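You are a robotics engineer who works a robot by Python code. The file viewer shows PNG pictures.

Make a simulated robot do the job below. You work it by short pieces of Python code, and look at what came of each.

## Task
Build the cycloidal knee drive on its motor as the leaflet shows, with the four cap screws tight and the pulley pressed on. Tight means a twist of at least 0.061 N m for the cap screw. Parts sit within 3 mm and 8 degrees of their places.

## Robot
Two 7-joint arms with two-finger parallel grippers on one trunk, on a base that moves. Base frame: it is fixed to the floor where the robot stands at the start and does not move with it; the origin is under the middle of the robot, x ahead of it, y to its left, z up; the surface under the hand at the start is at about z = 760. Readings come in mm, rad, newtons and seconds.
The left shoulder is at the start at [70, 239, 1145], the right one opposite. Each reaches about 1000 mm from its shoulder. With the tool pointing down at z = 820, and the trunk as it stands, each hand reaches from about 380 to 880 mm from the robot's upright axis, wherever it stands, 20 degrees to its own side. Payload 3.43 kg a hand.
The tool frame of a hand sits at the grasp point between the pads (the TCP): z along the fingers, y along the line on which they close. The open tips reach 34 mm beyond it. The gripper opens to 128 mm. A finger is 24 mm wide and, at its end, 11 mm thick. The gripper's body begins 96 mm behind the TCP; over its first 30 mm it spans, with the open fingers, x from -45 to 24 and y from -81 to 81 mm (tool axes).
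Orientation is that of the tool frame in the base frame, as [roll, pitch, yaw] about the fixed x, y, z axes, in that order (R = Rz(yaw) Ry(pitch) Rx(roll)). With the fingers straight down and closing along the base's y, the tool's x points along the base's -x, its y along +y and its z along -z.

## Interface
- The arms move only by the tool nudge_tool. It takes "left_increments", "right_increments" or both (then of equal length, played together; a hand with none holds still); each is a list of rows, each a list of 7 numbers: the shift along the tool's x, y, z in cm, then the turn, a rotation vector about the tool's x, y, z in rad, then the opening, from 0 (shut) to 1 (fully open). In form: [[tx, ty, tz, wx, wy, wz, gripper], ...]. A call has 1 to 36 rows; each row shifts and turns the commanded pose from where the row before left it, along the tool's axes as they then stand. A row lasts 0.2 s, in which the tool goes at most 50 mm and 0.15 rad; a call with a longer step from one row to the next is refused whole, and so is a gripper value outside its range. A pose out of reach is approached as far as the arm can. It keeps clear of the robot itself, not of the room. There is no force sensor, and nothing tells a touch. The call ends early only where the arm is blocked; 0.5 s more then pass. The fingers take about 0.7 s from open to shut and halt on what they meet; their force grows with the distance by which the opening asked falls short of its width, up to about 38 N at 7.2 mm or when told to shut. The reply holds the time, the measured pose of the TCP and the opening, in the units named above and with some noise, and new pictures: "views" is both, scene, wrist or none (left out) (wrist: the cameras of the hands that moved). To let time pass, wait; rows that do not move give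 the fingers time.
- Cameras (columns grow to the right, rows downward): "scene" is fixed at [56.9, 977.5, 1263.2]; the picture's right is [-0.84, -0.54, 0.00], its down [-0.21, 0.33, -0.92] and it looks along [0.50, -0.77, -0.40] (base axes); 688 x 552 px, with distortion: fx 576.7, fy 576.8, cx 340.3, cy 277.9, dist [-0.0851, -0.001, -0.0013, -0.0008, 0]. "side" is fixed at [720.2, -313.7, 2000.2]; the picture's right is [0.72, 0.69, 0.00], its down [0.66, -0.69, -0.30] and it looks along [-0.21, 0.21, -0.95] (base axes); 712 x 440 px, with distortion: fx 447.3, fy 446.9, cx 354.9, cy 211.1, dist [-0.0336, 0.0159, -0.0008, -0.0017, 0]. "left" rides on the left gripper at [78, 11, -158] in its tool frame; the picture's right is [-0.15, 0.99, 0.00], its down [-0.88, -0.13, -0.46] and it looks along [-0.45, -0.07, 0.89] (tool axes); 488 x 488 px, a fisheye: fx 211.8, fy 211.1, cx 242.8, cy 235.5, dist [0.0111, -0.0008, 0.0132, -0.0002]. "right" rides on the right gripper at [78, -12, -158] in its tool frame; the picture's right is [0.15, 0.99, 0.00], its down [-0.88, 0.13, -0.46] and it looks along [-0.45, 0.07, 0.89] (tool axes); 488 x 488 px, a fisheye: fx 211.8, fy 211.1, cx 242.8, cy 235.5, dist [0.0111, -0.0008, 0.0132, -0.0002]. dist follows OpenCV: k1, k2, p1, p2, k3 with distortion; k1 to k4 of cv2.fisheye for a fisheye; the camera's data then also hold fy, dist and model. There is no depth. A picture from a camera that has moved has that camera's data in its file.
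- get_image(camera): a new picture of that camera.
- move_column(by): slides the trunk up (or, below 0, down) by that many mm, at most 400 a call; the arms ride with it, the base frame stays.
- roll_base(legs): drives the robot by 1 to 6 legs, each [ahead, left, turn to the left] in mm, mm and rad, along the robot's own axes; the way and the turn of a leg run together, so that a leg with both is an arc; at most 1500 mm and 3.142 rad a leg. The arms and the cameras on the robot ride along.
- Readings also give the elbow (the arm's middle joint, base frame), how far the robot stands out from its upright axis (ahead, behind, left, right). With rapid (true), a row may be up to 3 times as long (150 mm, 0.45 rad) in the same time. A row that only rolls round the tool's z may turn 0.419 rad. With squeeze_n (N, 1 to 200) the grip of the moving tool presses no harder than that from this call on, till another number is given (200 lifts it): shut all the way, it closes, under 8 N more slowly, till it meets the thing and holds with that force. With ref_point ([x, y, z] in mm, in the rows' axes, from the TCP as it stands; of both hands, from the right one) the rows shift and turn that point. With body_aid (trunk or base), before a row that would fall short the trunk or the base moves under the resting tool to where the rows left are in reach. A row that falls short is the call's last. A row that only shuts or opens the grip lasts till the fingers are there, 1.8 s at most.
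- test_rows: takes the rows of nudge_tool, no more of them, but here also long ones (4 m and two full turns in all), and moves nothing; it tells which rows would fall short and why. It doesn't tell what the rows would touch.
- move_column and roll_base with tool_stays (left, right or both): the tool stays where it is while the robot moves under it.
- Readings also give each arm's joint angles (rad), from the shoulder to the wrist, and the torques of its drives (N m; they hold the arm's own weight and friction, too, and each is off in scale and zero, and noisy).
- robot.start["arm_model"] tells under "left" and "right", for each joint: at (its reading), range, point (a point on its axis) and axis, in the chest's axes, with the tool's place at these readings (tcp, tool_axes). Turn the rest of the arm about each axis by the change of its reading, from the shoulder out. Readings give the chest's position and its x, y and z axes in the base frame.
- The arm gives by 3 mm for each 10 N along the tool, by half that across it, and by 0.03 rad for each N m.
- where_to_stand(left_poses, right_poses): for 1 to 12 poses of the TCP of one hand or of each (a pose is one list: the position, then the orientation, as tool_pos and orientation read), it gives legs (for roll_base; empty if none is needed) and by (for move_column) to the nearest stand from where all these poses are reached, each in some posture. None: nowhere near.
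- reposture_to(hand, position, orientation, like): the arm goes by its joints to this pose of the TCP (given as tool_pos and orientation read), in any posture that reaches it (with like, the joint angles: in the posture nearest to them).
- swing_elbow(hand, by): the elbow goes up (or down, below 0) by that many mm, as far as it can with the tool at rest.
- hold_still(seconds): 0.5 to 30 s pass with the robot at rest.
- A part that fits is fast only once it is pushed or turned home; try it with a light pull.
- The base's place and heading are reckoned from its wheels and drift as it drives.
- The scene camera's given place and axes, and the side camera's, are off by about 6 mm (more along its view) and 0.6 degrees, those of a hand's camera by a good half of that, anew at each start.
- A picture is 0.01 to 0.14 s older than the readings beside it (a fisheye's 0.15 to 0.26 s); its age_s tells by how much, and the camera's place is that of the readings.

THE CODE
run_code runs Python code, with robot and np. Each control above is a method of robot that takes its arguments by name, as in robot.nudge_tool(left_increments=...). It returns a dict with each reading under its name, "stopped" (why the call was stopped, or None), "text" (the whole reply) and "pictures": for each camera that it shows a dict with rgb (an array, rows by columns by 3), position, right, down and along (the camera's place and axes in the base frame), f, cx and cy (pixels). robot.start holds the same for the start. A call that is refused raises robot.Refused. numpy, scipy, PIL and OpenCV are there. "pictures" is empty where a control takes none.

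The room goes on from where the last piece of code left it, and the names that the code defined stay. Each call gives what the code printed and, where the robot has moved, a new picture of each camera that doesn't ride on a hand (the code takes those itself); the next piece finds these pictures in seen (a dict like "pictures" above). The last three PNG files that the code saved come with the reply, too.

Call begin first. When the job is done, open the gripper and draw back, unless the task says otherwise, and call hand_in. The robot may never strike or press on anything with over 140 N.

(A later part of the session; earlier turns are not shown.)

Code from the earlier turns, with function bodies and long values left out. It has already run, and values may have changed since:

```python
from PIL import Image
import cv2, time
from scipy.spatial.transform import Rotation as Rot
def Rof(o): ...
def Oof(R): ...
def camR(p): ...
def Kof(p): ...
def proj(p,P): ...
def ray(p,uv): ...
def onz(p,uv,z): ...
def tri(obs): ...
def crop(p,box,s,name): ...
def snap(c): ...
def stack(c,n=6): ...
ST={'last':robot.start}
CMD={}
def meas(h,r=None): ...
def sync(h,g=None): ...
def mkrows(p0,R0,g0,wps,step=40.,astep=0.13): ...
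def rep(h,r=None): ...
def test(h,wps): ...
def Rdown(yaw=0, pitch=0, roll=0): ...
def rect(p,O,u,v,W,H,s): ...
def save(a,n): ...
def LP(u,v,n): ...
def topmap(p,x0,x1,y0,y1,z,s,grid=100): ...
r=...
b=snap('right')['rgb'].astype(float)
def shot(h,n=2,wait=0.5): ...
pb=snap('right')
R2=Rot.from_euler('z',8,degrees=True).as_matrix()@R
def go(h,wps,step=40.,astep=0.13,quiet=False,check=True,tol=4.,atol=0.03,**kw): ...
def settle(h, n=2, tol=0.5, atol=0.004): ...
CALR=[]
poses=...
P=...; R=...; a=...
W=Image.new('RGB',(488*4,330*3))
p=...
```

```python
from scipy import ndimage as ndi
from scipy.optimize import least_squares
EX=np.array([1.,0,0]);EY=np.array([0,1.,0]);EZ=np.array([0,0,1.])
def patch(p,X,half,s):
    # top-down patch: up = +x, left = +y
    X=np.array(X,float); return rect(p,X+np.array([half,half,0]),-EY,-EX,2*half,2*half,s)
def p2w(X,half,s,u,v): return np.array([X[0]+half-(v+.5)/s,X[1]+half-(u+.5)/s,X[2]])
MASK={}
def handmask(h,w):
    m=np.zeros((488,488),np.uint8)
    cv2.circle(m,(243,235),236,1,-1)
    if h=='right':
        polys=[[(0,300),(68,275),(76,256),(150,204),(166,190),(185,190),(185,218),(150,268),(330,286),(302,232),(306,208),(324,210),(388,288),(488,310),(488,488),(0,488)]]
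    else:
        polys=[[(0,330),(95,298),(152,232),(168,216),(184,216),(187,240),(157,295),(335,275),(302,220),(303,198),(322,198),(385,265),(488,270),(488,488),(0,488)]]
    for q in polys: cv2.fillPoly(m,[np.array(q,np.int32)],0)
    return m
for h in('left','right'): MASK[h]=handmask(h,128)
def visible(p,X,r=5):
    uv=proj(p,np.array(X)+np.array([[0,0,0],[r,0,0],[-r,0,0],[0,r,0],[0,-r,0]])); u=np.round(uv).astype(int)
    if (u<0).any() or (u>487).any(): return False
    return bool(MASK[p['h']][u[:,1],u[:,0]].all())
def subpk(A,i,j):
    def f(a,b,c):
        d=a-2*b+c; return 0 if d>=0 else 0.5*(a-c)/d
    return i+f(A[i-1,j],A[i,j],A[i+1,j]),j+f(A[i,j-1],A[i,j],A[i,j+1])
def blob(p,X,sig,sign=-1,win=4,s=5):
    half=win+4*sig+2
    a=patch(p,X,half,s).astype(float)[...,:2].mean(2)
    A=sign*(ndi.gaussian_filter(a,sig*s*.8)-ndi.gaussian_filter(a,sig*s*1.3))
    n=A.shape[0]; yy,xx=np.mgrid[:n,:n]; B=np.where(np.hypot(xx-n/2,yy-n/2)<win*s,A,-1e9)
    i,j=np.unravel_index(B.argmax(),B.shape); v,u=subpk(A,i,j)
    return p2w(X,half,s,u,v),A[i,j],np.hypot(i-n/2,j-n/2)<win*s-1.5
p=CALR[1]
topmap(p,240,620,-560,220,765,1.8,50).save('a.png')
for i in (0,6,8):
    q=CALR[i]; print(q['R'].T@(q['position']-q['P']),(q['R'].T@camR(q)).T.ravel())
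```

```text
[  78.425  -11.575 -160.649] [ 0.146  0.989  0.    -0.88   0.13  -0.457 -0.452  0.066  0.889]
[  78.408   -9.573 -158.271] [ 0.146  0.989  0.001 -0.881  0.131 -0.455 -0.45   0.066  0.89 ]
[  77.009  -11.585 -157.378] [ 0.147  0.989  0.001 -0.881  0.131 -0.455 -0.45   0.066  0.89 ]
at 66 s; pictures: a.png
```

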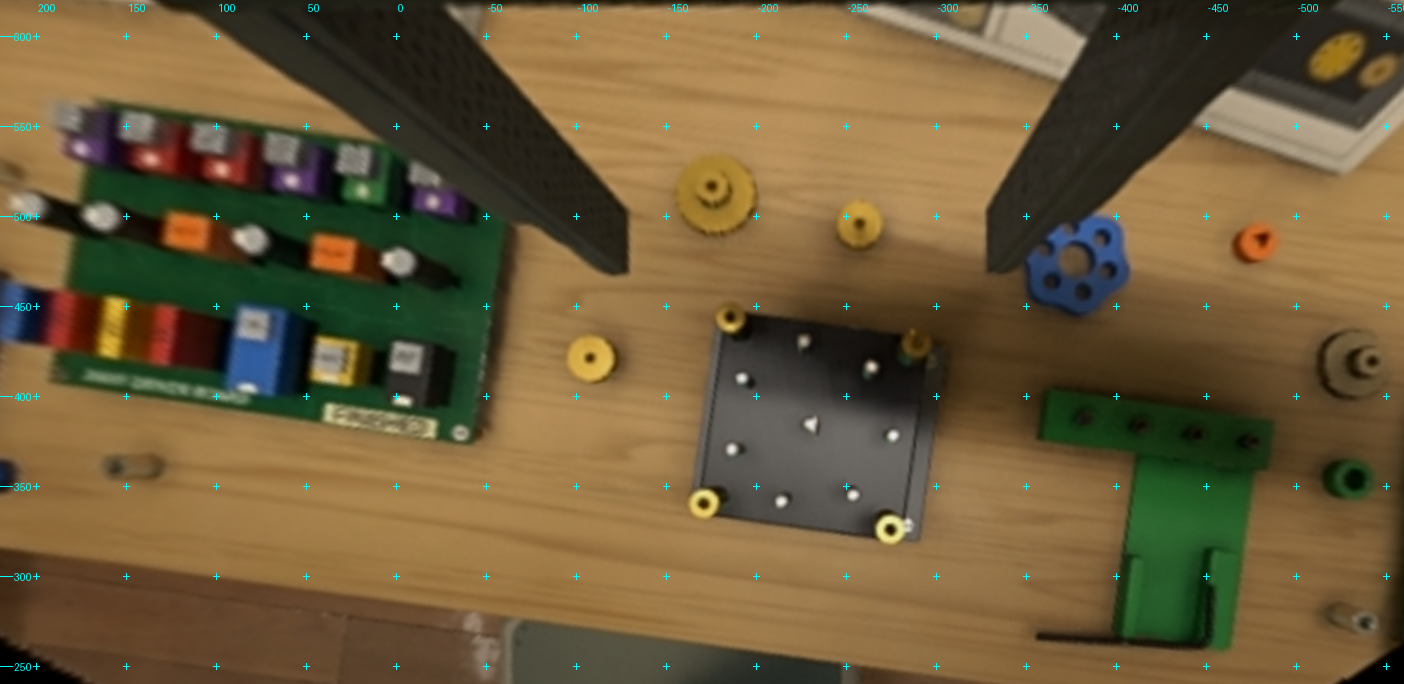

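```python
FE={'s1':([429,-198.5,828],1.6,-1),'s2':([418,-279,828],1.6,-1),'s3':([348,-187,828],1.6,-1),'s4':([337.5,-268,828],1.6,-1),
'g1':([421,-108,767],1.6,-1),'g2':([495,-257,767],1.6,-1),'g3':([513,-177,777],1.6,-1),'b1':([380,-38,771],2.5,1)}
def track(views,FE,win=5):
    obs=[]
    for k,(X,sig,sg) in FE.items():
        for i,p in enumerate(views):
            if not visible(p,X,8): continue
            W,a,ok=blob(p,X,sig,sg,win)
            if ok and a>2: obs.append((k,i,proj(p,W)[0],a))
    return obs
obs=track(CALR,FE)
for k in FE:
    o=[(CALR[i],uv) for kk,i,uv,a in obs if kk==k]
    X,res=tri(o); print(k,X,len(o),np.abs(res).max(),np.round(np.hypot(*np.array(res).T),1))
    FE[k]=(X,)+FE[k][1:]
```

```text
s1 [ 430.1   -197.956  822.769] 10 3.4 [1.9 0.4 3.4 2.4 1.9 3.4 2.6 2.1 2.5 1.5]
s2 [ 418.638 -281.094  822.141] 11 3.3 [1.1 0.4 3.3 3.1 2.6 2.8 2.1 1.7 2.6 3.2 1.4]
s3 [ 346.968 -185.955  822.343] 11 3.4 [1.4 0.5 3.4 2.6 2.5 3.2 2.1 1.9 2.6 3.2 1.2]
s4 [ 334.929 -269.628  822.897] 9 2.5 [1.6 0.2 2.5 2.4 2.2 3.1 2.6 1.7 1.7]
g1 [ 422.494 -103.614  756.135] 8 2.9 [1.4 0.  2.9 1.7 1.6 3.  2.  0.7]
g2 [ 497.185 -257.546  760.719] 7 2.3 [1.7 0.4 2.3 2.3 1.3 2.6 1.4]
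g3 [ 513.81  -175.35   772.332] 7 2.6 [1.3 1.3 3.1 1.3 1.6 2.6 0.9]
b1 [380.118 -38.022 771.429] 5 1.2 [1.4 1.2 1.3 1.1 0.8]
at 66 s; pictures: none, as the robot has not moved
```

```python
NOM={'right':(np.array([78,-12,-158.]),None),'left':(np.array([78,11,-158.]),None)}
def nomR(views): 
    return Rot.from_matrix([q['R'].T@camR(q) for q in views]).mean().as_matrix()
def corr(p,x,mode='pic'):
    q=dict(p)
    if mode=='pic': R0=camR(p); P0=np.array(p['position'])
    else: R0=p['R']@NOM[p['h']][1]; P0=p['P']+p['R']@NOM[p['h']][0]
    R=R0@Rot.from_rotvec(x[3:6]).as_matrix(); q['position']=P0+R0@x[:3]; q['right'],q['down'],q['along']=R.T
    return q
def shiftcam(q,d):
    q=dict(q); R=Rot.from_rotvec(d[3:6]).as_matrix()@camR(q); q['position']=q['position']+d[:3]; q['right'],q['down'],q['along']=R.T; return q
def BA(views,obs,FE,mode,perview=None):
    keys=list(FE); nv=len(views)
    x0=np.r_[np.zeros(6),np.concatenate([FE[k][0] for k in keys]),np.zeros(6*nv if perview else 0)]
    byv={}
    for k,i,uv,a in obs: byv.setdefault(i,[]).append((keys.index(k),uv))
    def f(x):
        X=x[6:6+3*len(keys)].reshape(-1,3); out=[]
        for i,l in byv.items():
            q=corr(views[i],x[:6],mode)
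            if perview: q=shiftcam(q,x[6+3*len(keys)+6*i:][:6])
            out.append(((proj(q,X[[a for a,b in l]])-np.array([b for a,b in l]))/0.2).ravel())
        out.append(x[:3]/5);out.append(x[3:6]/0.01)
        if perview: out.append((x[6+3*len(keys):].reshape(-1,6)/np.array([perview[0]]*3+[perview[1]]*3)).ravel())
        return np.concatenate(out)
    s=least_squares(f,x0,loss='soft_l1',f_scale=2,x_scale='jac')
    r=s.fun[:2*len(obs)]*0.2; cov=np.linalg.inv(s.jac.T@s.jac)
    print(mode,'rms px',r.std().round(3),'mount',s.x[:3],s.x[3:6]*1000,'sd',np.sqrt(np.diag(cov))[:3])
    return s.x[:6],{k:(s.x[6+3*j:9+3*j],)+FE[k][1:] for j,k in enumerate(keys)},s.x[6+3*len(keys):].reshape(-1,6)
NOM['right']=(NOM['right'][0],nomR(CALR))
for mode in('pic','tcp'):
    x,F2,_=BA(CALR,obs,FE,mode)
    o2=track([corr(p,x,mode) for p in CALR],F2,3)
    x,F2,_=BA(CALR,o2,F2,mode)
    x,F2,d=BA(CALR,o2,F2,mode,(0.7,0.002)); print(len(o2)); print({k:v[0].round(1).tolist() for k,v in F2.items()}); print(np.c_[d[:,:3],d[:,3:]*1000].round(1))
    globals()['RES_'+mode]=(x,F2,d,o2)
```

```text
pic rms px 0.776 mount [-1.557  3.092  1.933] [-3.554 -2.17   3.007] sd [0.33  0.339 0.437]
pic rms px 0.323 mount [-0.502  2.968  1.513] [-4.56  -5.165  0.529] sd [0.206 0.284 0.415]
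pic rms px 0.091 mount [-0.756  3.374 -0.071] [-4.529 -5.139  3.252] sd [0.4   0.922 2.038]
94
{'s1': [431.0, -200.8, 836.7], 's2': [419.4, -280.0, 836.6], 's3': [352.0, -189.4, 837.0], 's4': [340.5, -268.3, 836.8], 'g1': [424.6, -112.0, 774.0], 'g2': [497.1, -258.2, 773.2], 'g3': [517.5, -178.1, 773.9], 'b1': [385.2, -42.0, 773.9]}
[[-0.2  0.1 -0.2  0.1  0.6 -0.2]
 [-0.1  0.6 -0.3  0.7  1.1 -0.4]
 [ 0.1  0.2  0.8  0.8 -0.4  0.2]
 [ 0.5  0.1  0.  -0.  -0.3  1.1]
 [ 0.4 -0.2 -0.7 -1.2 -1.2  0.6]
 [-0.4 -0.1 -0.4  0.1  0.7 -0.6]
 [-0.1 -0.   0.7  0.6 -0.3 -0.7]
 [-0.  -0.   0.   0.4  0.1 -0.9]
 [-0.3 -0.2  0.8 -0.7  0.5 -0.2]
 [-0.  -0.2  0.2  0.4  0.5  0.6]
 [ 0.2 -0.2 -0.5 -0.9 -0.2  0.7]
 [ 0.   0.1  0.4  0.5  0.2 -0.1]
 [-0.1 -0.1 -1.  -0.6 -0.4  0. ]]
tcp rms px 0.871 mount [-3.057  3.841 -2.561] [-7.588  8.87  -6.06 ] sd [0.38  0.404 0.446]
tcp rms px 0.494 mount [-1.567  4.206 -2.772] [ -6.386   4.198 -10.931] sd [0.25  0.307 0.4  ]
tcp rms px 0.098 mount [-0.735  4.353 -1.683] [-4.856 -1.527 -1.876] sd [0.424 0.947 2.051]
90
{'s1': [430.2, -201.0, 836.3], 's2': [419.0, -280.6, 836.2], 's3': [350.9, -190.1, 836.9], 's4': [339.8, -269.3, 836.8], 'g1': [423.2, -112.0, 773.6], 'g2': [497.0, -258.2, 772.5], 'g3': [517.3, -177.5, 772.5], 'b1': [383.2, -41.9, 773.4]}
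[[-1.  -0.   0.9 -0.4  0.6 -0.4]
 [-0.3  0.1  0.2  1.7  0.6 -0.2]
 [ 0.5 -0.1 -0.6 -1.2 -1.2  1.6]
 [ 0.5  0.2 -1.   0.7 -0.2 -0.3]
 [ 0.1  0.3  0.7 -0.6 -1.4  0.3]
 [-0.9 -0.2  0.5  0.5  1.7 -2.1]
 [ 0.9  0.3 -0.2  1.2 -1.3 -0.4]
 [ 0.1 -0.   0.1  0.5  0.4  0.4]
 [-1.1 -0.2 -0.6 -0.3  0.8  0.6]
 [ 0.2  0.1 -0.3 -0.8 -0.6 -0.9]
 [ 0.2 -0.6  0.3 -0.9  0.4  1. ]
 [ 0.4  0.3 -0.3 -0.4 -0.2  0.1]
 [ 0.1  0.   0.1 -0.1 -0.8  0.4]]
at 66 s; pictures: none, as the robot has not moved
```

```python
MOUNT={'right':RES_pic[0],'left':np.zeros(6)}
FE=RES_pic[1]
def vpose(h,T,yaw,pitch,elev,dist):
    R=Rdown(yaw,pitch); f=np.array([np.cos(np.radians(yaw)),np.sin(np.radians(yaw)),0])
    cam=np.array(T,float)-dist*(f*np.cos(np.radians(elev))-EZ*np.sin(np.radians(elev)))
    return cam-R@NOM[h][0],R
def persp(p,T,size,s):
    T=np.array(T,float); d=T-p['position']; d/=np.linalg.norm(d)
    u=np.cross(d,EZ); u/=np.linalg.norm(u); v=np.cross(d,u)
    W,H=(size,size) if np.isscalar(size) else size
    return rect(p,T-u*W/2-v*H/2,u,v,W,H,s)
def look(h,n=3,wait=0.5):
    p=shot(h,n,wait); q=corr(p,MOUNT[h]); q['raw']=p; return q
MC=np.mean([FE[k][0] for k in('s1','s2','s3','s4')],0); print(MC)
for yaw,pitch in((90,62),(60,62),(120,62),(45,50)):
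    P,R=vpose('right',MC-EZ*8,yaw,pitch,48,110); print(yaw,P)
    test('right',[((440,-250,980),Rdown(yaw/2,pitch/2)),(P+EZ*40,R),(P,R)])
```

```text
[ 385.738 -234.619  836.802]
90 [ 373.738 -132.098  905.242]
right hand would fall short: row 2, 3, 4 (row 2: joint 4 at its end (1 is at the shoulder); short by 10.0 mm and 0.559 rad; another posture of the arm reaches the last pose; with body_aid the robot looks for a place from which the rows are in reach)
60 [ 426.605 -139.834  905.242]
right hand would fall short: row 2, 3, 4 (row 2: joint 4 at its end (1 is at the shoulder); short by 11.0 mm and 0.541 rad; the last pose is in reach with the trunk moved by 50.0 mm; with body_aid the robot looks for a place from which the rows are in reach)
120 [ 324.085 -151.834  905.242]
right hand would fall short: row 3, 4, 5 (row 3: joint 7 at its end (1 is at the shoulder); short by 76.0 mm and 0.593 rad; another posture of the arm reaches the last pose; with body_aid the robot looks for a place from which the rows are in reach)
45 [ 446.243 -157.142  868.739]
right hand would fall short: row 2, 3, 4 (row 2: joint 4 at its end (1 is at the shoulder); short by 8.0 mm and 0.349 rad; the last pose is in reach with the trunk moved by 50.0 mm; with body_aid the robot looks for a place from which the rows are in reach)
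at 66 s; pictures: scene, side
```

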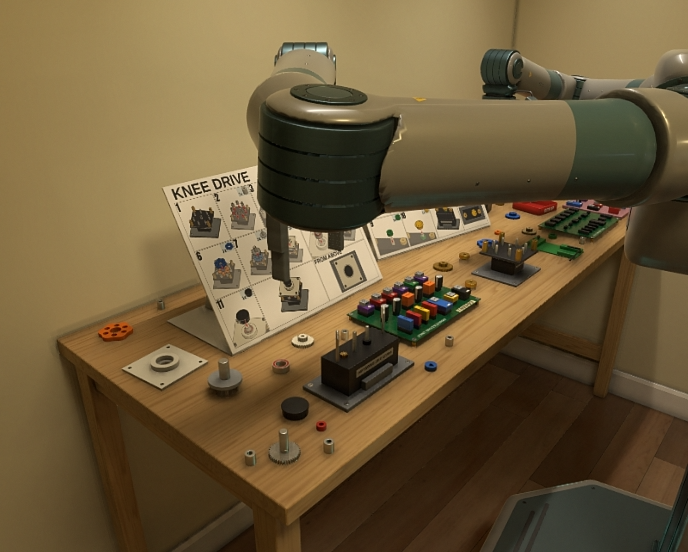

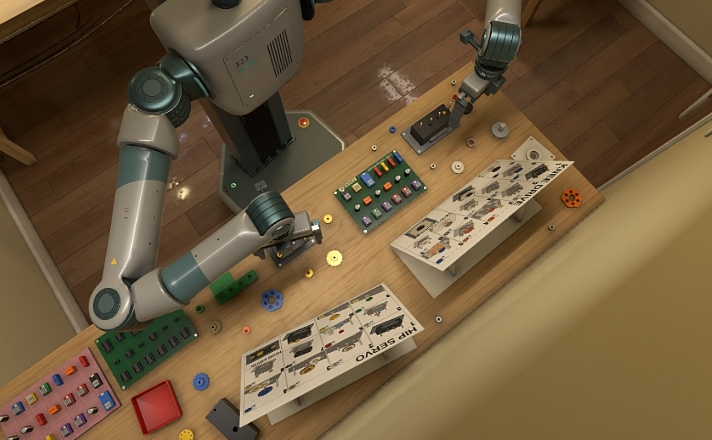

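```python
go('right',[((420,-480,1020),Rdown(-20))])
sync('left')
for P,a in [((450,-180,900),(0,0)),((450,-190,900),(-45,0)),((420,-200,900),(-90,0)),((400,-200,900),(-150,0)),((386,-235,860),(-90,0)),((386,-235,860),(0,0)),((386,-235,860),(-180,0))]:
    test('left',[((480,0,950),Rdown(a[0]/2)),(P,Rdown(*a))])
```

```text
right t 68.0 pos [ 419.4 -480.  1020.2] err [-0.6  0.   0.2] aerr [-0.001 -0.004 -0.007] w 127.9 q [1.422, 1.461, -1.084, 2.136, -1.403, 1.862, -2.089] 
every row is in reach
every row is in reach
every row is in reach
every row is in reach
every row is in reach
every row is in reach
every row is in reach
at 68 s; pictures: scene, side
```

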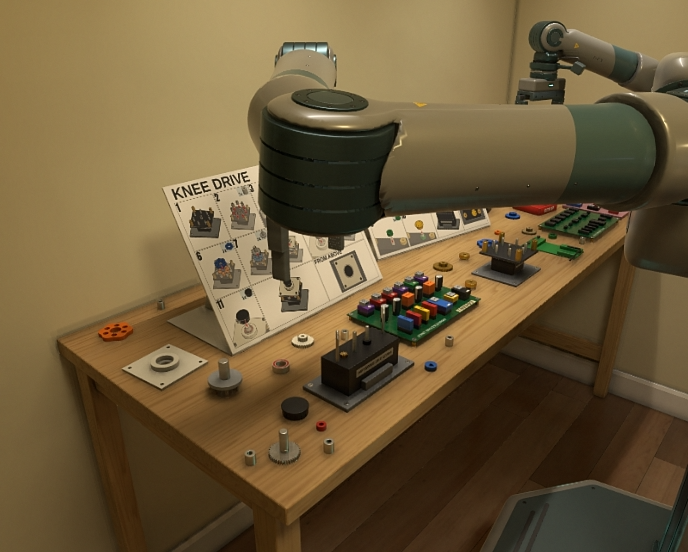

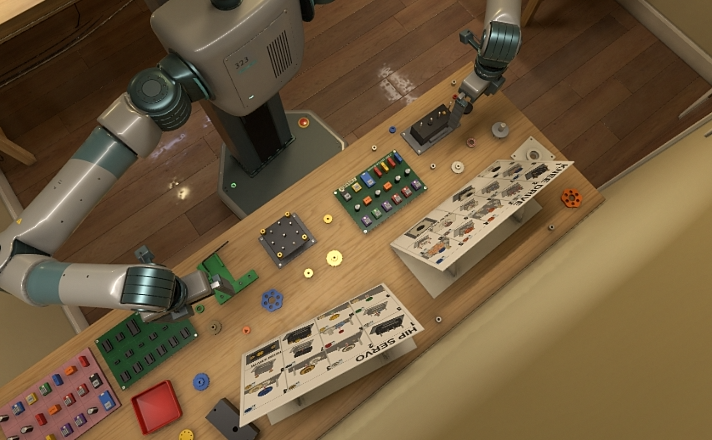

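```python
CALL=[]
go('left',[((480,50,960),Rdown(0))],tol=6); settle('left')
poses=[((440,-200,900),(20,0)),((450,-230,930),(-20,0)),((430,-210,900),(-60,0)),((400,-260,900),(-100,0)),((385,-250,930),(-140,0)),((375,-230,900),(-180,0)),((400,-200,900),(-215,0)),((390,-250,905),(-150,20)),((400,-270,915),(-90,35))]
for P,a in poses:
    R=Rdown(*a)
    try: go('left',[(P,R)],quiet=True)
    except RuntimeError as e:
        print(P,a,e)
        if 'REACH' in str(e): continue
        break
    CALL.append(shot('left')); rep('left')
for yaw,pitch in((-90,62),(-60,62),(-120,62)):
    P,R=vpose('left',MC-EZ*8,yaw,pitch,48,110); print(yaw,P)
    test('left',[(P+EZ*40,R),(P,R)])
```

```text
left t 70.1 pos [478.7  50.4 960. ] err [-1.3  0.4  0. ] aerr [0.    0.    0.006] w 127.8 q [1.625, 0.426, -1.484, 2.08, 1.663, -1.641, 1.663] 
left t 74.4 pos [ 440.9 -198.6  897.4] err [ 0.9  1.4 -2.6] aerr [ 0.002 -0.003 -0.002] w 127.8 q [1.557, -0.166, -1.583, 1.653, 1.55, -1.564, 2.162] 
left t 76.7 pos [ 452.2 -229.7  929.1] err [ 2.2  0.3 -0.9] aerr [ 0.003  0.001 -0.004] w 127.8 q [1.59, -0.234, -1.531, 1.525, 1.585, -1.607, 1.408] 
left t 79.0 pos [ 430.7 -207.7  899.1] err [ 0.7  2.3 -0.9] aerr [ 0.005 -0.    -0.001] w 127.8 q [1.55, -0.194, -1.574, 1.644, 1.548, -1.574, 0.787] 
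left t 81.1 pos [ 400.8 -257.7  897.9] err [ 0.8  2.3 -2.1] aerr [ 0.004  0.001 -0.001] w 127.8 q [1.543, -0.318, -1.574, 1.553, 1.541, -1.576, 0.126] 
left t 83.3 pos [ 384.7 -249.   929.1] err [-0.3  1.  -0.9] aerr [ 0.003  0.002 -0.003] w 127.8 q [1.592, -0.309, -1.527, 1.618, 1.59, -1.607, -0.524] 
left t 85.5 pos [ 376.  -227.   900.1] err [1.  3.  0.1] aerr [ 0.001  0.001 -0.001] w 127.8 q [1.553, -0.267, -1.58, 1.71, 1.55, -1.569, -1.166] 
left t 87.4 pos [ 399.7 -197.7  897.6] err [-0.3  2.3 -2.4] aerr [-0.001  0.001 -0.001] w 127.8 q [1.55, -0.183, -1.58, 1.749, 1.545, -1.567, -1.824] 
left t 90.4 pos [ 391.1 -248.   904.6] err [ 1.1  2.  -0.4] aerr [-0.    -0.005  0.   ] w 127.8 q [1.459, -0.183, -1.497, 1.573, 1.723, -1.438, -0.881] 
left t 93.3 pos [ 398.6 -267.7  914.9] err [-1.4  2.3 -0.1] aerr [ 0.002 -0.001 -0.007] w 127.8 q [1.372, -0.042, -1.482, 1.927, 1.185, -1.162, 0.396] 
-90 [ 374.738 -337.139  905.242]
every row is in reach
-60 [ 427.472 -328.904  905.242]
every row is in reach
-120 [ 324.951 -317.904  905.242]
every row is in reach
at 93 s; pictures: scene, side
```

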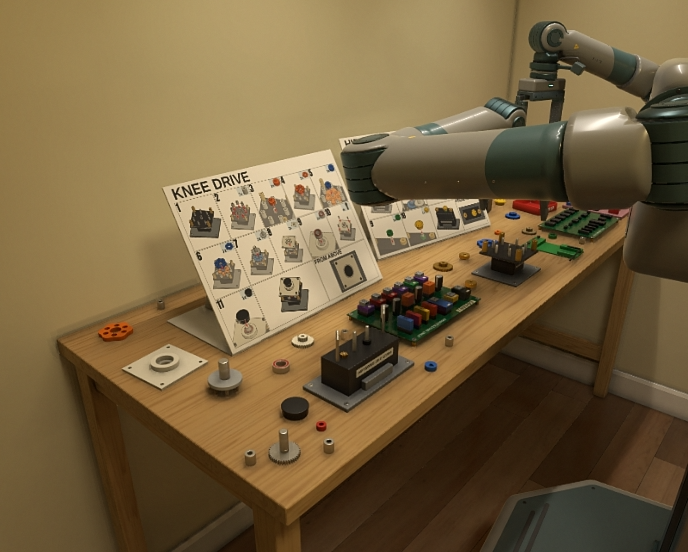

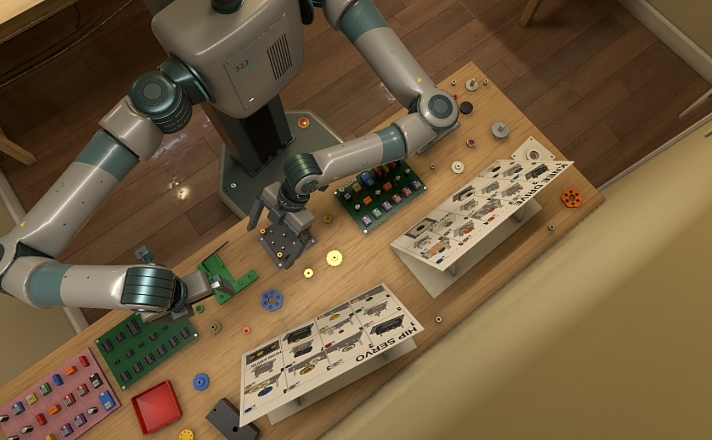

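```python
CU=[]
for yaw,pitch in((-90,62),(-60,62),(-120,62)):
    P,R=vpose('left',MC-EZ*8,yaw,pitch,48,110)
    go('left',[(P+EZ*25,R),(P,R)],step=25,tol=5)
    CU.append(shot('left',4))
CALL+=CU
save(persp(CU[0],MC-EZ*10,(130,100),9),'a.png');save(persp(CU[2],MC-EZ*10,(130,100),9),'b.png')
```

```text
left t 94.7 pos [ 372.9 -335.8  904.4] err [-1.8  1.3 -0.8] aerr [ 0.002 -0.005  0.001] w 127.8 q [1.059, -0.031, -1.47, 1.95, 0.731, -0.829, 0.417] 
left t 97.0 pos [ 428.  -327.9  903.8] err [ 0.5  1.  -1.4] aerr [ 0.007 -0.003 -0.002] w 127.8 q [0.885, -0.122, -1.403, 1.99, 0.208, -1.262, 0.792] 
left t 100.1 pos [ 324.5 -314.2  903.6] err [-0.5  3.7 -1.6] aerr [ 0.002 -0.003 -0.   ] w 127.8 q [1.267, -0.014, -1.611, 1.803, 1.716, -0.59, -0.522]
at 101 s; pictures: scene, side, a.png, b.png
```

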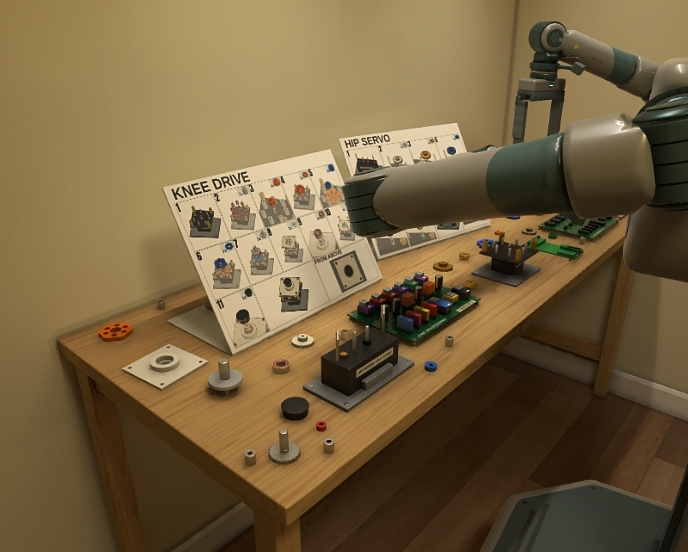

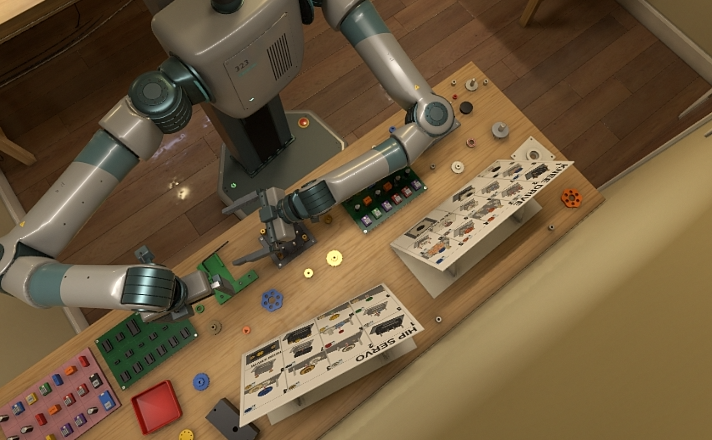

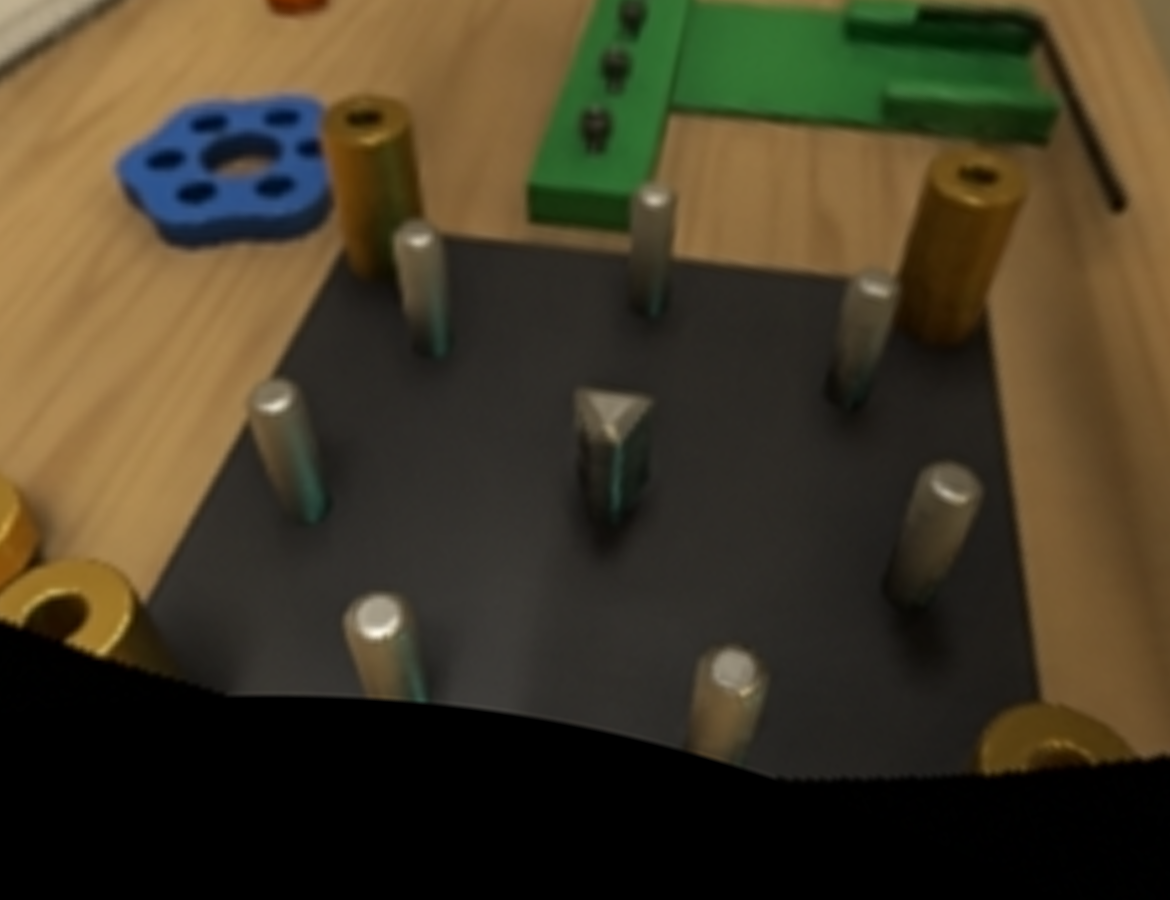

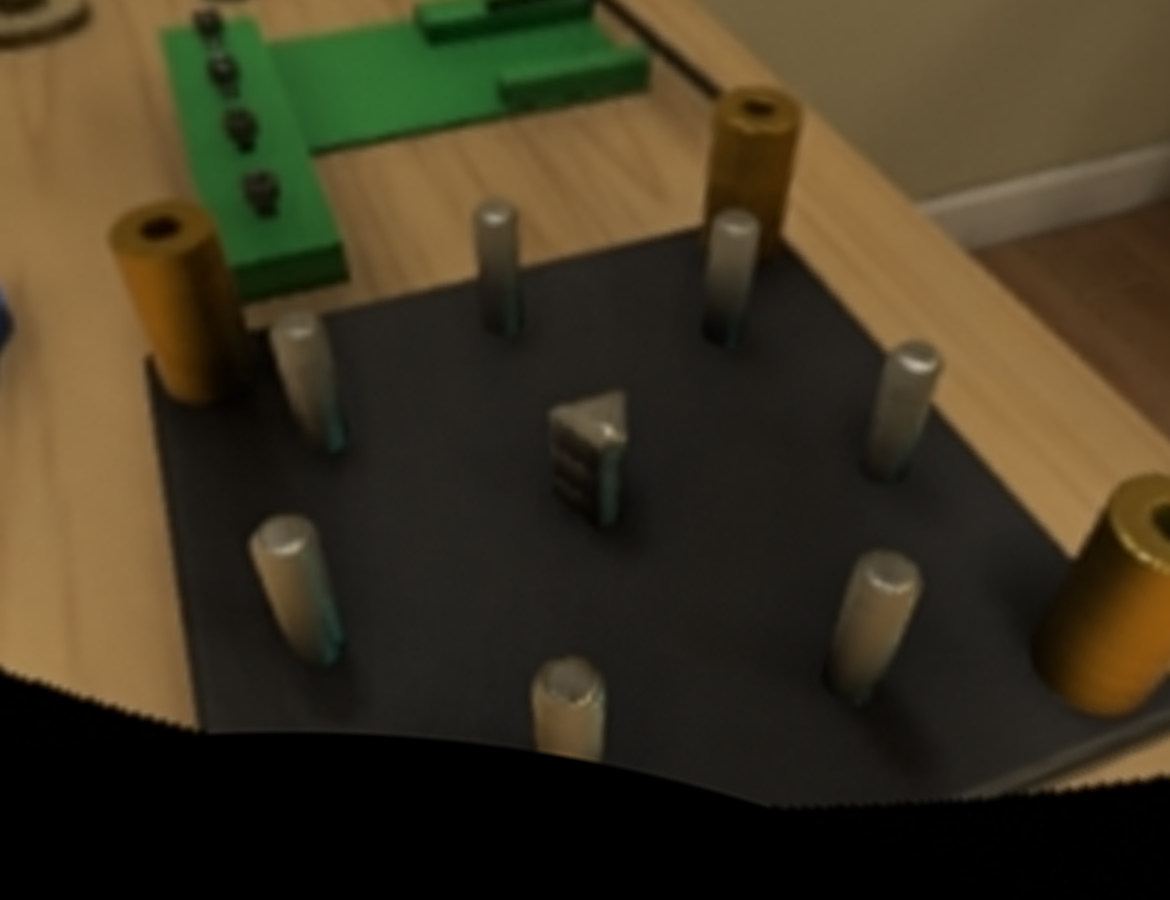

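```python
for yaw,pitch,el in((-100,33,86),(-70,33,80)):
    P,R=vpose('left',MC-EZ*8,yaw,pitch,el,112); print(P,P+R@np.array([12,0,34]))
    go('left',[(P+EZ*50,R),(P,R)],step=25,tol=5)
    CU.append(shot('left',4)); CALL.append(CU[-1])
go('left',[(CMD['left'][0]+EZ*70,None),((420,-150,950),Rdown(-45))],tol=5)
NOM['left']=(NOM['left'][0],nomR(CALL))
FL={k:v for k,v in FE.items()}
o=track(CALL,FL,5); x,F2,_=BA(CALL,o,FL,'pic')
o=track([corr(p,x) for p in CALL],F2,3); x,F2,_=BA(CALL,o,F2,'pic')
x,F2,d=BA(CALL,o,F2,'pic',(0.7,0.002)); print(len(o)); print({k:v[0].round(1).tolist() for k,v in F2.items()}); print(np.c_[d[:,:3],d[:,3:]*1000].round(1))
MOUNT['left']=x; RESL=(x,F2,d,o)
q=shiftcam(corr(CALL[-2],x),d[-2]); topmap(q,330,440,-290,-180,829,9,10).save('a.png')
```

```text
[ 349.959 -374.183  850.501] [ 348.491 -382.508  815.451]
left t 102.5 pos [ 349.9 -370.5  848.1] err [-0.1  3.7 -2.4] aerr [ 0.002 -0.002 -0.009] w 127.8 q [1.55, -0.33, -1.812, 1.628, 1.365, -0.782, 0.298] 
[ 420.555 -362.44   849.073] [ 423.446 -370.384  814.022]
left t 105.0 pos [ 421.3 -360.4  847.7] err [ 0.7  2.  -1.4] aerr [ 0.004 -0.003 -0.004] w 127.8 q [1.567, -0.319, -1.827, 1.637, 1.072, -0.929, 0.944] 
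left t 107.7 pos [ 422.4 -148.2  949.2] err [ 2.4  1.8 -0.8] aerr [-0.002 -0.005 -0.003] w 127.8 q [1.808, -0.061, -1.682, 1.841, 1.759, -1.388, 1.084] 
pic rms px 0.886 mount [ 1.566 -2.777 -2.437] [-0.957 -3.367  2.983] sd [0.204 0.314 0.197]
pic rms px 0.541 mount [ 1.464 -2.291 -2.755] [ 0.794 -2.331  1.205] sd [0.202 0.301 0.195]
pic rms px 0.174 mount [ 1.488 -2.829 -2.041] [-1.013 -1.514 -1.298] sd [0.379 0.583 0.686]
72
{'s1': [430.2, -200.6, 836.7], 's2': [418.5, -279.4, 836.3], 's3': [351.7, -189.0, 836.5], 's4': [340.0, -267.6, 836.4], 'g1': [423.7, -112.8, 774.2], 'g2': [495.7, -257.8, 774.3], 'g3': [516.0, -178.5, 775.2], 'b1': [384.9, -42.6, 773.5]}
[[-0.3 -0.3  0.1 -0.5 -0.1 -0.5]
 [ 0.2  0.2 -0.2  1.2 -1.1 -0.4]
 [-0.6  0.1  0.2  0.1  0.2 -0.2]
 [ 0.2 -0.9  0.2  0.9  1.  -1.4]
 [-0.3  0.2 -0.2  0.7  0.3 -0.3]
 [ 0.1  0.8 -0.4 -0.1 -0.7 -0.3]
 [-0.1 -0.5  0.6 -1.5  0.   0.9]
 [-0.   0.2  0.6 -0.3  1.8  2.1]
 [ 0.1 -0.3 -0.2 -0.3 -0.5 -0. ]
 [-0.   0.  -0.   0.   0.   0. ]
 [-0.2  0.3 -0.3  0.3  0.3  0.2]
 [-1.   0.2 -0.1  0.7  0.3 -0.7]
 [ 0.6 -0.2  0.3 -0.3 -0.5  0.2]
 [ 1.8  0.1 -0.3 -1.1  0.4 -0.2]]
at 108 s; pictures: scene, side, a.png
```

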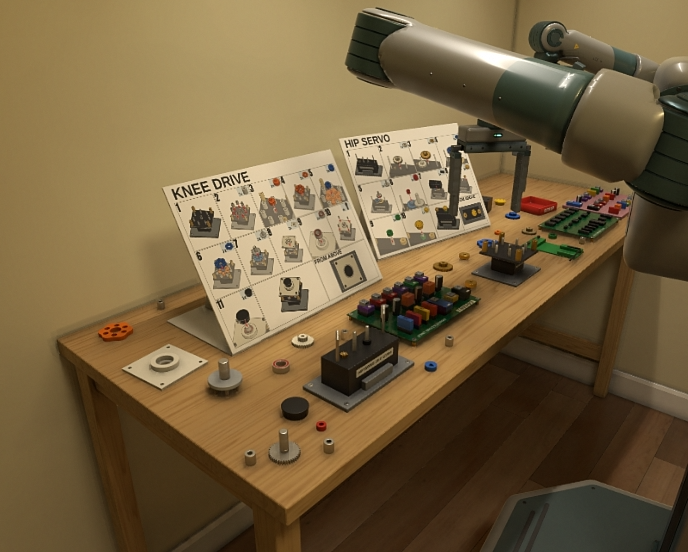

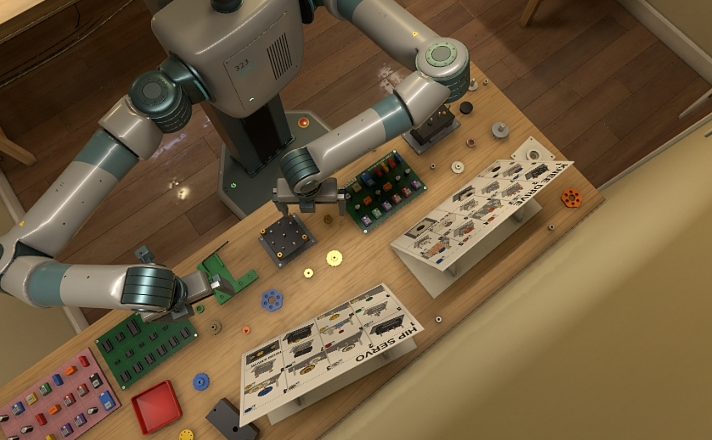

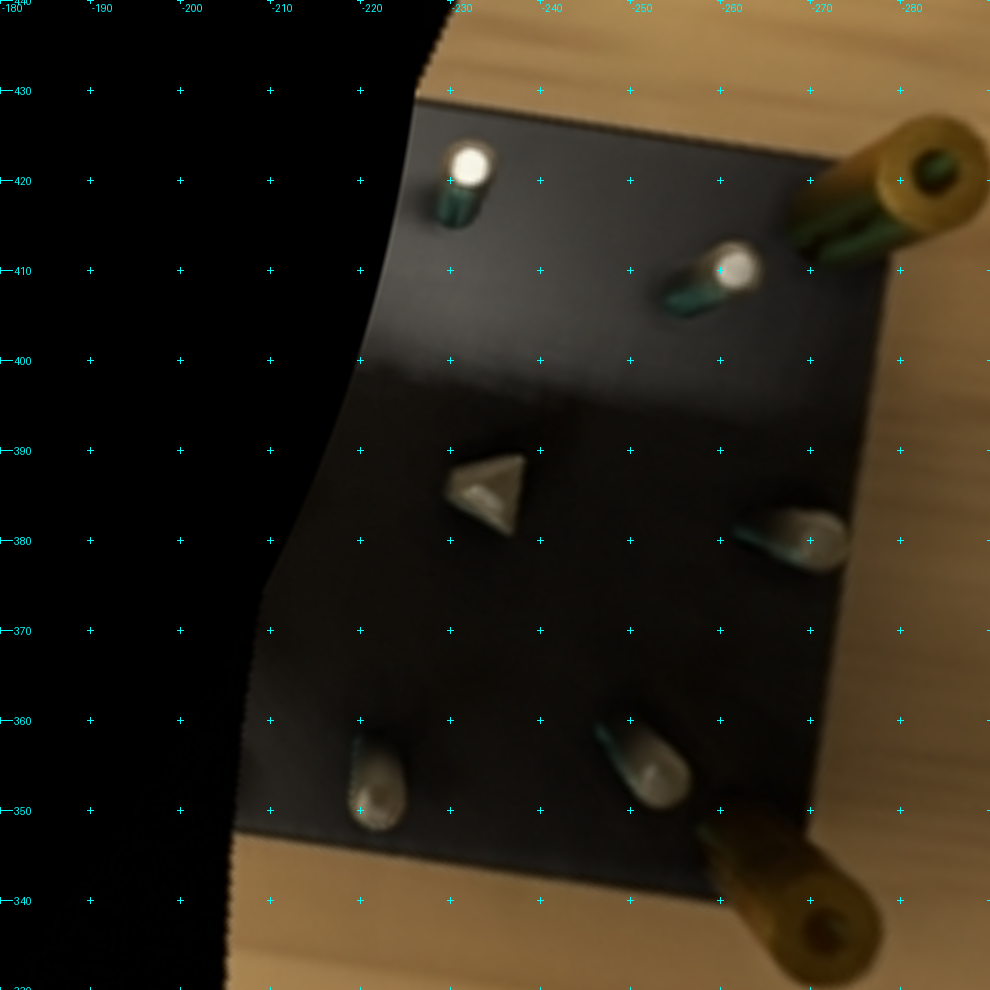

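```python
MYAW=np.radians(-98.35); MC=np.array([385.3,-234.3,836.6])
def mdir(a): return np.array([np.cos(MYAW+a),np.sin(MYAW+a),0])
FA={k:((FE[k][0]+RESL[1][k][0])/2,)+FE[k][1:] for k in FE if k!='g3'}
for i in range(7): FA['p%d'%i]=(MC+36*mdir(2*np.pi*i/7)+EZ*(829-MC[2]),1.7,1)
VR=[shiftcam(corr(p,RES_pic[0]),d) for p,d in zip(CALR,RES_pic[2])]; VL=[shiftcam(corr(p,RESL[0]),d) for p,d in zip(CALL,RESL[2])]
def trackv(views,F,win=2.5,amin=4):
    o=track(views,F,win); out=[]
    for k,i,uv,a in o:
        d=F[k][0]-views[i]['position']; el=-d[2]/np.linalg.norm(d)
        if k[0]=='p' and (a<9 or el<0.85): continue
        if a<amin or el<0.6: continue
        out.append((k,i,uv,a))
    return out
oR=trackv(VR,FA); oL=trackv(VL,FA); print(len(oR),len(oL))
def BA2(FA,oR,oL,sp=0.7,sa=0.0015):
    keys=list(FA); nk=len(keys); views=CALR+CALL; nv=len(views)
    byv={}
    for off,o in((0,oR),(len(CALR),oL)):
        for k,i,uv,a in o: byv.setdefault(i+off,[]).append((keys.index(k),uv))
    x0=np.r_[MOUNT['right'],MOUNT['left'],np.zeros(6),np.concatenate([FA[k][0] for k in keys]),np.zeros(6*nv)]
    def cam(x,i):
        L=i>=len(CALR); q=corr(views[i],x[6:12] if L else x[:6]); d=x[18+3*nk+6*i:][:6]
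        return shiftcam(q,d+(x[12:18] if L else 0))
    def f(x):
        X=x[18:18+3*nk].reshape(-1,3); out=[]
        for i,l in byv.items(): out.append(((proj(cam(x,i),X[[a for a,b in l]])-np.array([b for a,b in l]))/0.15).ravel())
        out+=[x[:3]/4,x[3:6]/.007,x[6:9]/4,x[9:12]/.007,x[12:15]/1.,x[15:18]/0.002,(x[18+3*nk:].reshape(-1,6)/np.array([sp]*3+[sa]*3)).ravel()]
        return np.concatenate(out)
    s=least_squares(f,x0,loss='soft_l1',f_scale=1.5,x_scale='jac'); x=s.x
    print('rms',(s.fun[:2*(len(oR)+len(oL))]*.15).std(),'\nR',x[:3],x[3:6]*1e3,'\nL',x[6:9],x[9:12]*1e3,'\nLoff',x[12:15],x[15:18]*1e3)
    return x,{k:(x[18+3*j:21+3*j],)+FA[k][1:] for j,k in enumerate(keys)},[cam(x,i) for i in range(nv)]
x,FA,VV=BA2(FA,oR,oL)
MOUNT['right']=x[:6];MOUNT['left']=x[6:12]
MC=np.mean([FA[k][0] for k in('s1','s2','s3','s4')],0); print(MC)
for k in FA:
    d=FA[k][0]-MC; print(k,FA[k][0].round(2),'r',np.hypot(*d[:2]).round(2),'ang',((np.degrees(np.arctan2(d[1],d[0])-MYAW))%360).round(2))
def sweep(views,X,half,zs,s=1.5):
    out=[]
    for z in zs:
        A=[]
        for v in views:
            if all(visible(v,np.array([X[0]+a,X[1]+b,z]),3) for a in(-half,half) for b in(-half,half)):
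                a=np.log(patch(v,[X[0],X[1],z],half,s).astype(float).mean(2)+5); a=ndi.gaussian_filter(a,1)-ndi.gaussian_filter(a,5); A.append(a/a.std())
        out.append(np.mean(A,0).std() if len(A)>2 else 0)
    return np.array(out)
zs=np.arange(756,772,1.)
for X in((470,-130),(330,-110),(530,-300),(460,-310),(310,-320)):
    r=sweep(VV[:22],X,22,zs); print(X,zs[r.argmax()],r.round(2))
```

```text
170 123
rms 0.1822900918648354 
R [-0.523  2.641  1.236] [-5.718 -6.619  5.549] 
L [ 1.401 -2.916 -2.098] [-1.815 -0.767 -0.98 ] 
Loff [ 1.096 -0.682  0.11 ] [ 1.225  1.01  -0.614]
[ 386.052 -234.52   836.79 ]
s1 [ 431.12 -201.04  836.77] r 56.15 ang 134.95
s2 [ 419.38 -279.73  836.54] r 56.17 ang 44.75
s3 [ 352.63 -189.39  836.89] r 56.15 ang 224.87
s4 [ 341.07 -267.91  836.96] r 56.02 ang 314.94
g1 [ 424.91 -113.02  774.88] r 127.56 ang 170.61
g2 [ 496.49 -258.21  774.38] r 112.95 ang 86.24
b1 [386.07 -43.35 774.64] r 191.17 ang 188.34
p0 [ 380.75 -269.97  831.  ] r 35.85 ang 359.85
p1 [ 410.5  -260.65  831.81] r 35.78 ang 51.44
p2 [ 421.78 -231.8   831.83] r 35.83 ang 102.7
p3 [ 406.06 -204.89  831.81] r 35.75 ang 154.32
p4 [ 375.45 -200.34  831.77] r 35.79 ang 205.58
p5 [ 352.75 -221.49  831.57] r 35.76 ang 256.98
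p6 [ 355.06 -252.36  831.46] r 35.76 ang 308.28
(470, -130) 762.0 [0.8  0.84 0.88 0.91 0.94 0.96 0.97 0.97 0.96 0.94 0.92 0.89 0.85 0.81 0.77 0.73]
(330, -110) 763.0 [0.85 0.88 0.91 0.94 0.96 0.97 0.98 0.98 0.98 0.97 0.96 0.94 0.92 0.89 0.86 0.83]
(530, -300) 762.0 [0.74 0.79 0.83 0.87 0.91 0.93 0.93 0.93 0.91 0.87 0.83 0.77 0.72 0.66 0.61 0.57]
(460, -310) 763.0 [0.68 0.72 0.75 0.78 0.81 0.83 0.84 0.84 0.83 0.81 0.78 0.75 0.72 0.69 0.65 0.62]
(310, -320) 764.0 [0.53 0.57 0.61 0.65 0.69 0.73 0.75 0.77 0.78 0.77 0.76 0.74 0.71 0.68 0.65 0.62]
at 108 s; pictures: none, as the robot has not moved
```

```python
TZ=762.7; MYAW=np.radians(-98.48)
def circ(X,r,n=48):
    a=np.linspace(0,2*np.pi,n+1); return np.array(X,float)+r*np.c_[np.cos(a),np.sin(a),0*a]
def pview(p,T,size,s,curves=(),gain=1.0,col=(0,255,255)):
    T=np.array(T,float); d=T-p['position']; D=np.linalg.norm(d); d/=D
    u=np.cross(d,EZ); u/=np.linalg.norm(u); v=np.cross(d,u)
    W,H=(size,size) if np.isscalar(size) else size
    a=rect(p,T-u*W/2-v*H/2,u,v,W,H,s); a=(255*np.clip(a/255.*gain,0,1)**(1 if gain==1 else 0.8)).astype(np.uint8).copy()
    for c in curves:
        q=np.atleast_2d(c)-p['position']; q=q*(D/(q@d))[:,None]; pts=np.c_[(q@u+W/2)*s-.5,(q@v+H/2)*s-.5]
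        cv2.polylines(a,[np.round(pts*16).astype(np.int32)],False,col,1,cv2.LINE_AA,4)
    return a
def tview(p,X,half,s,curves=(),gain=1.0,col=(0,255,255)):
    X=np.array(X,float); a=patch(p,X,half,s); a=(255*np.clip(a/255.*gain,0,1)**(1 if gain==1 else 0.8)).astype(np.uint8).copy()
    for c in curves:
        q=np.atleast_2d(c)-p['position']; q=p['position']+q*((X[2]-p['position'][2])/q[:,2])[:,None]
        pts=np.c_[(X[1]+half-q[:,1])*s-.5,(X[0]+half-q[:,0])*s-.5]
        cv2.polylines(a,[np.round(pts*16).astype(np.int32)],False,col,1,cv2.LINE_AA,4)
    return a
def M(x,y,z): return np.array([MC[0],MC[1],z])+x*mdir(0)+y*mdir(np.pi/2)
def pin(i,z=831.7): return M(35.8*np.cos(2*np.pi*i/7),35.8*np.sin(2*np.pi*i/7),z)
zp=808.7
cur=[circ(pin(i),2) for i in range(7)]+[circ(pin(i,zp),3) for i in range(7)]+[circ(M(a*39.7,b*39.7,z),6.3) for a in(1,-1) for b in(1,-1) for z in(zp,836.8)]+[np.array([M(a*46,b*46,zp) for a,b in((1,1),(1,-1),(-1,-1),(-1,1),(1,1))])]
save(pview(VV[-3],M(0,0,822),(130,90),10,cur,1.8),'a.png')
save(np.hstack([tview(VV[-2],M(0,0,826),10,25,[circ(M(0,0,826),.2)],2),tview(VV[-1],M(0,0,826),10,25,[circ(M(0,0,826),.2)],2),pview(VV[-4],M(0,0,820),20,25,[circ(M(0,0,z),.2) for z in(826,827,828)],2)]),'b.png')
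print(VV[-2]['position'],VV[-1]['position'])
```

```text
[ 391.679 -222.002  938.983] [ 383.098 -210.542  938.87 ]
at 108 s; pictures: a.png, b.png
```

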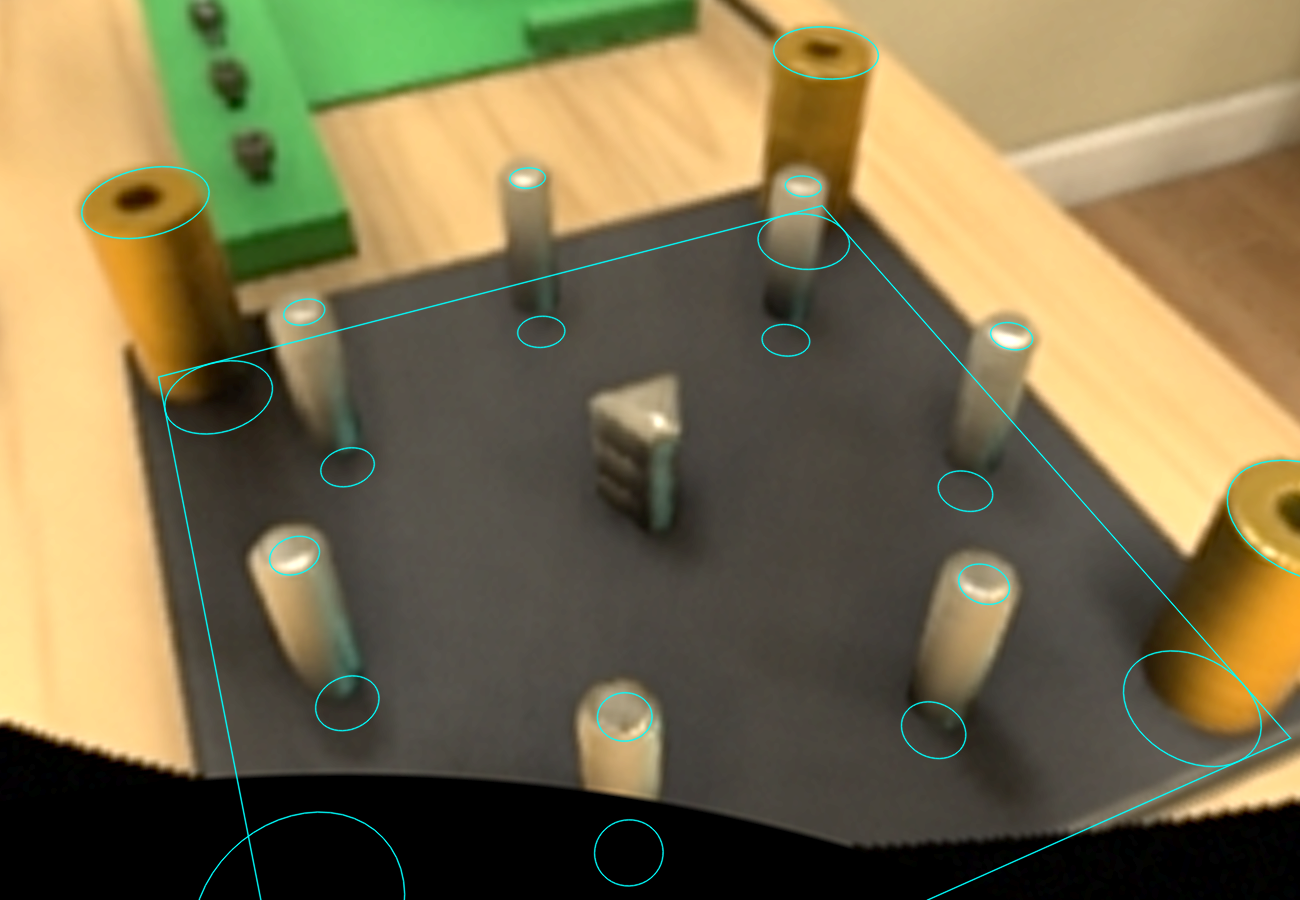

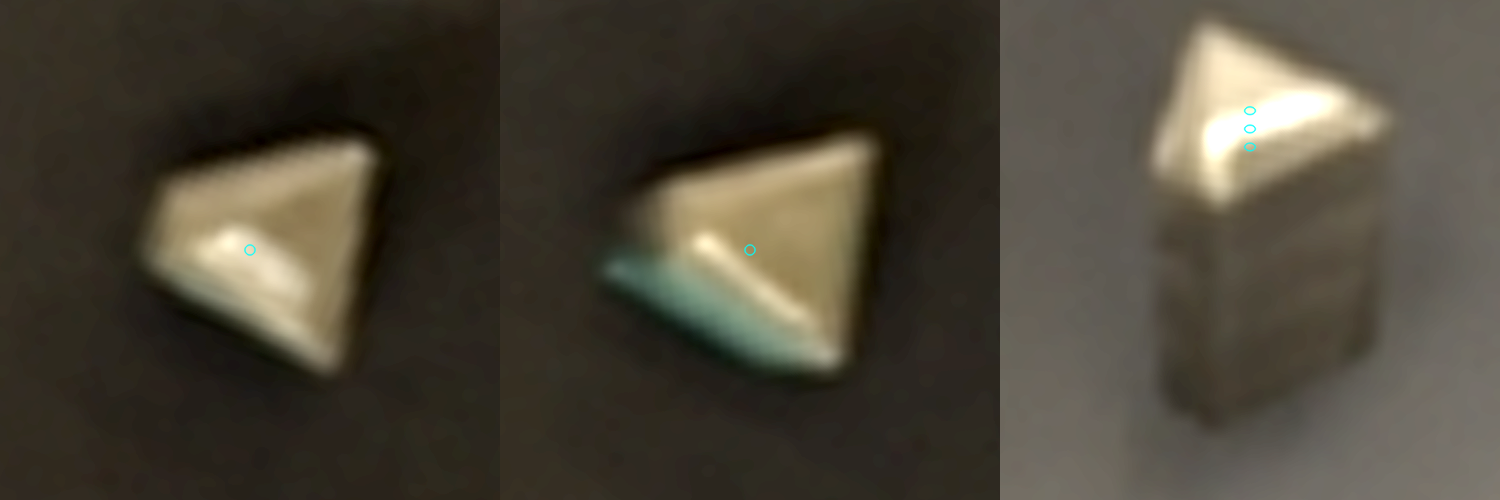

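```python
ZP=813.5
SV=[]
for P,a in [((440,60,920),(0,0)),((440,200,900),(0,0)),((560,270,900),(0,0)),((600,430,900),(0,0)),((480,520,900),(0,0)),((430,480,900),(-70,0))]:
    go('left',[(P,Rdown(*a))],tol=6,quiet=True); SV.append(look('left',2))
go('left',[((640,520,920),Rdown(-30))],tol=6,quiet=True); SV.append(look('left',2))
topmap(SV[1],300,620,100,420,TZ+8,3,50).save('a.png'); topmap(SV[4],340,660,330,650,TZ+8,3,50).save('b.png'); topmap(SV[6],520,980,280,620,TZ+4,2.4,50).save('c.png')
```

```text
left t 118.0 pos [485.6 522.8 899.4] err [ 5.6  2.8 -0.6] aerr [ 0.002 -0.004 -0.007] w 127.8 q [1.857, 1.395, -1.927, 1.915, 1.588, -1.48, 0.503] 
Traceback (most recent call last):
  File "code24", line 5, in <module>
    go('left',[(P,Rdown(*a))],tol=6,quiet=True); SV.append(look('left',2))
    ~~^^^^^^^^^^^^^^^^^^^^^^^^^^^^^^^^^^^^^^^^^
  File "code12", line 22, in go
    if bad: raise RuntimeError('OFF')
            ^^^^^^^^^^^^^^^^^^^^^^^^^
RuntimeError: OFF
at 118 s; pictures: scene, side
```

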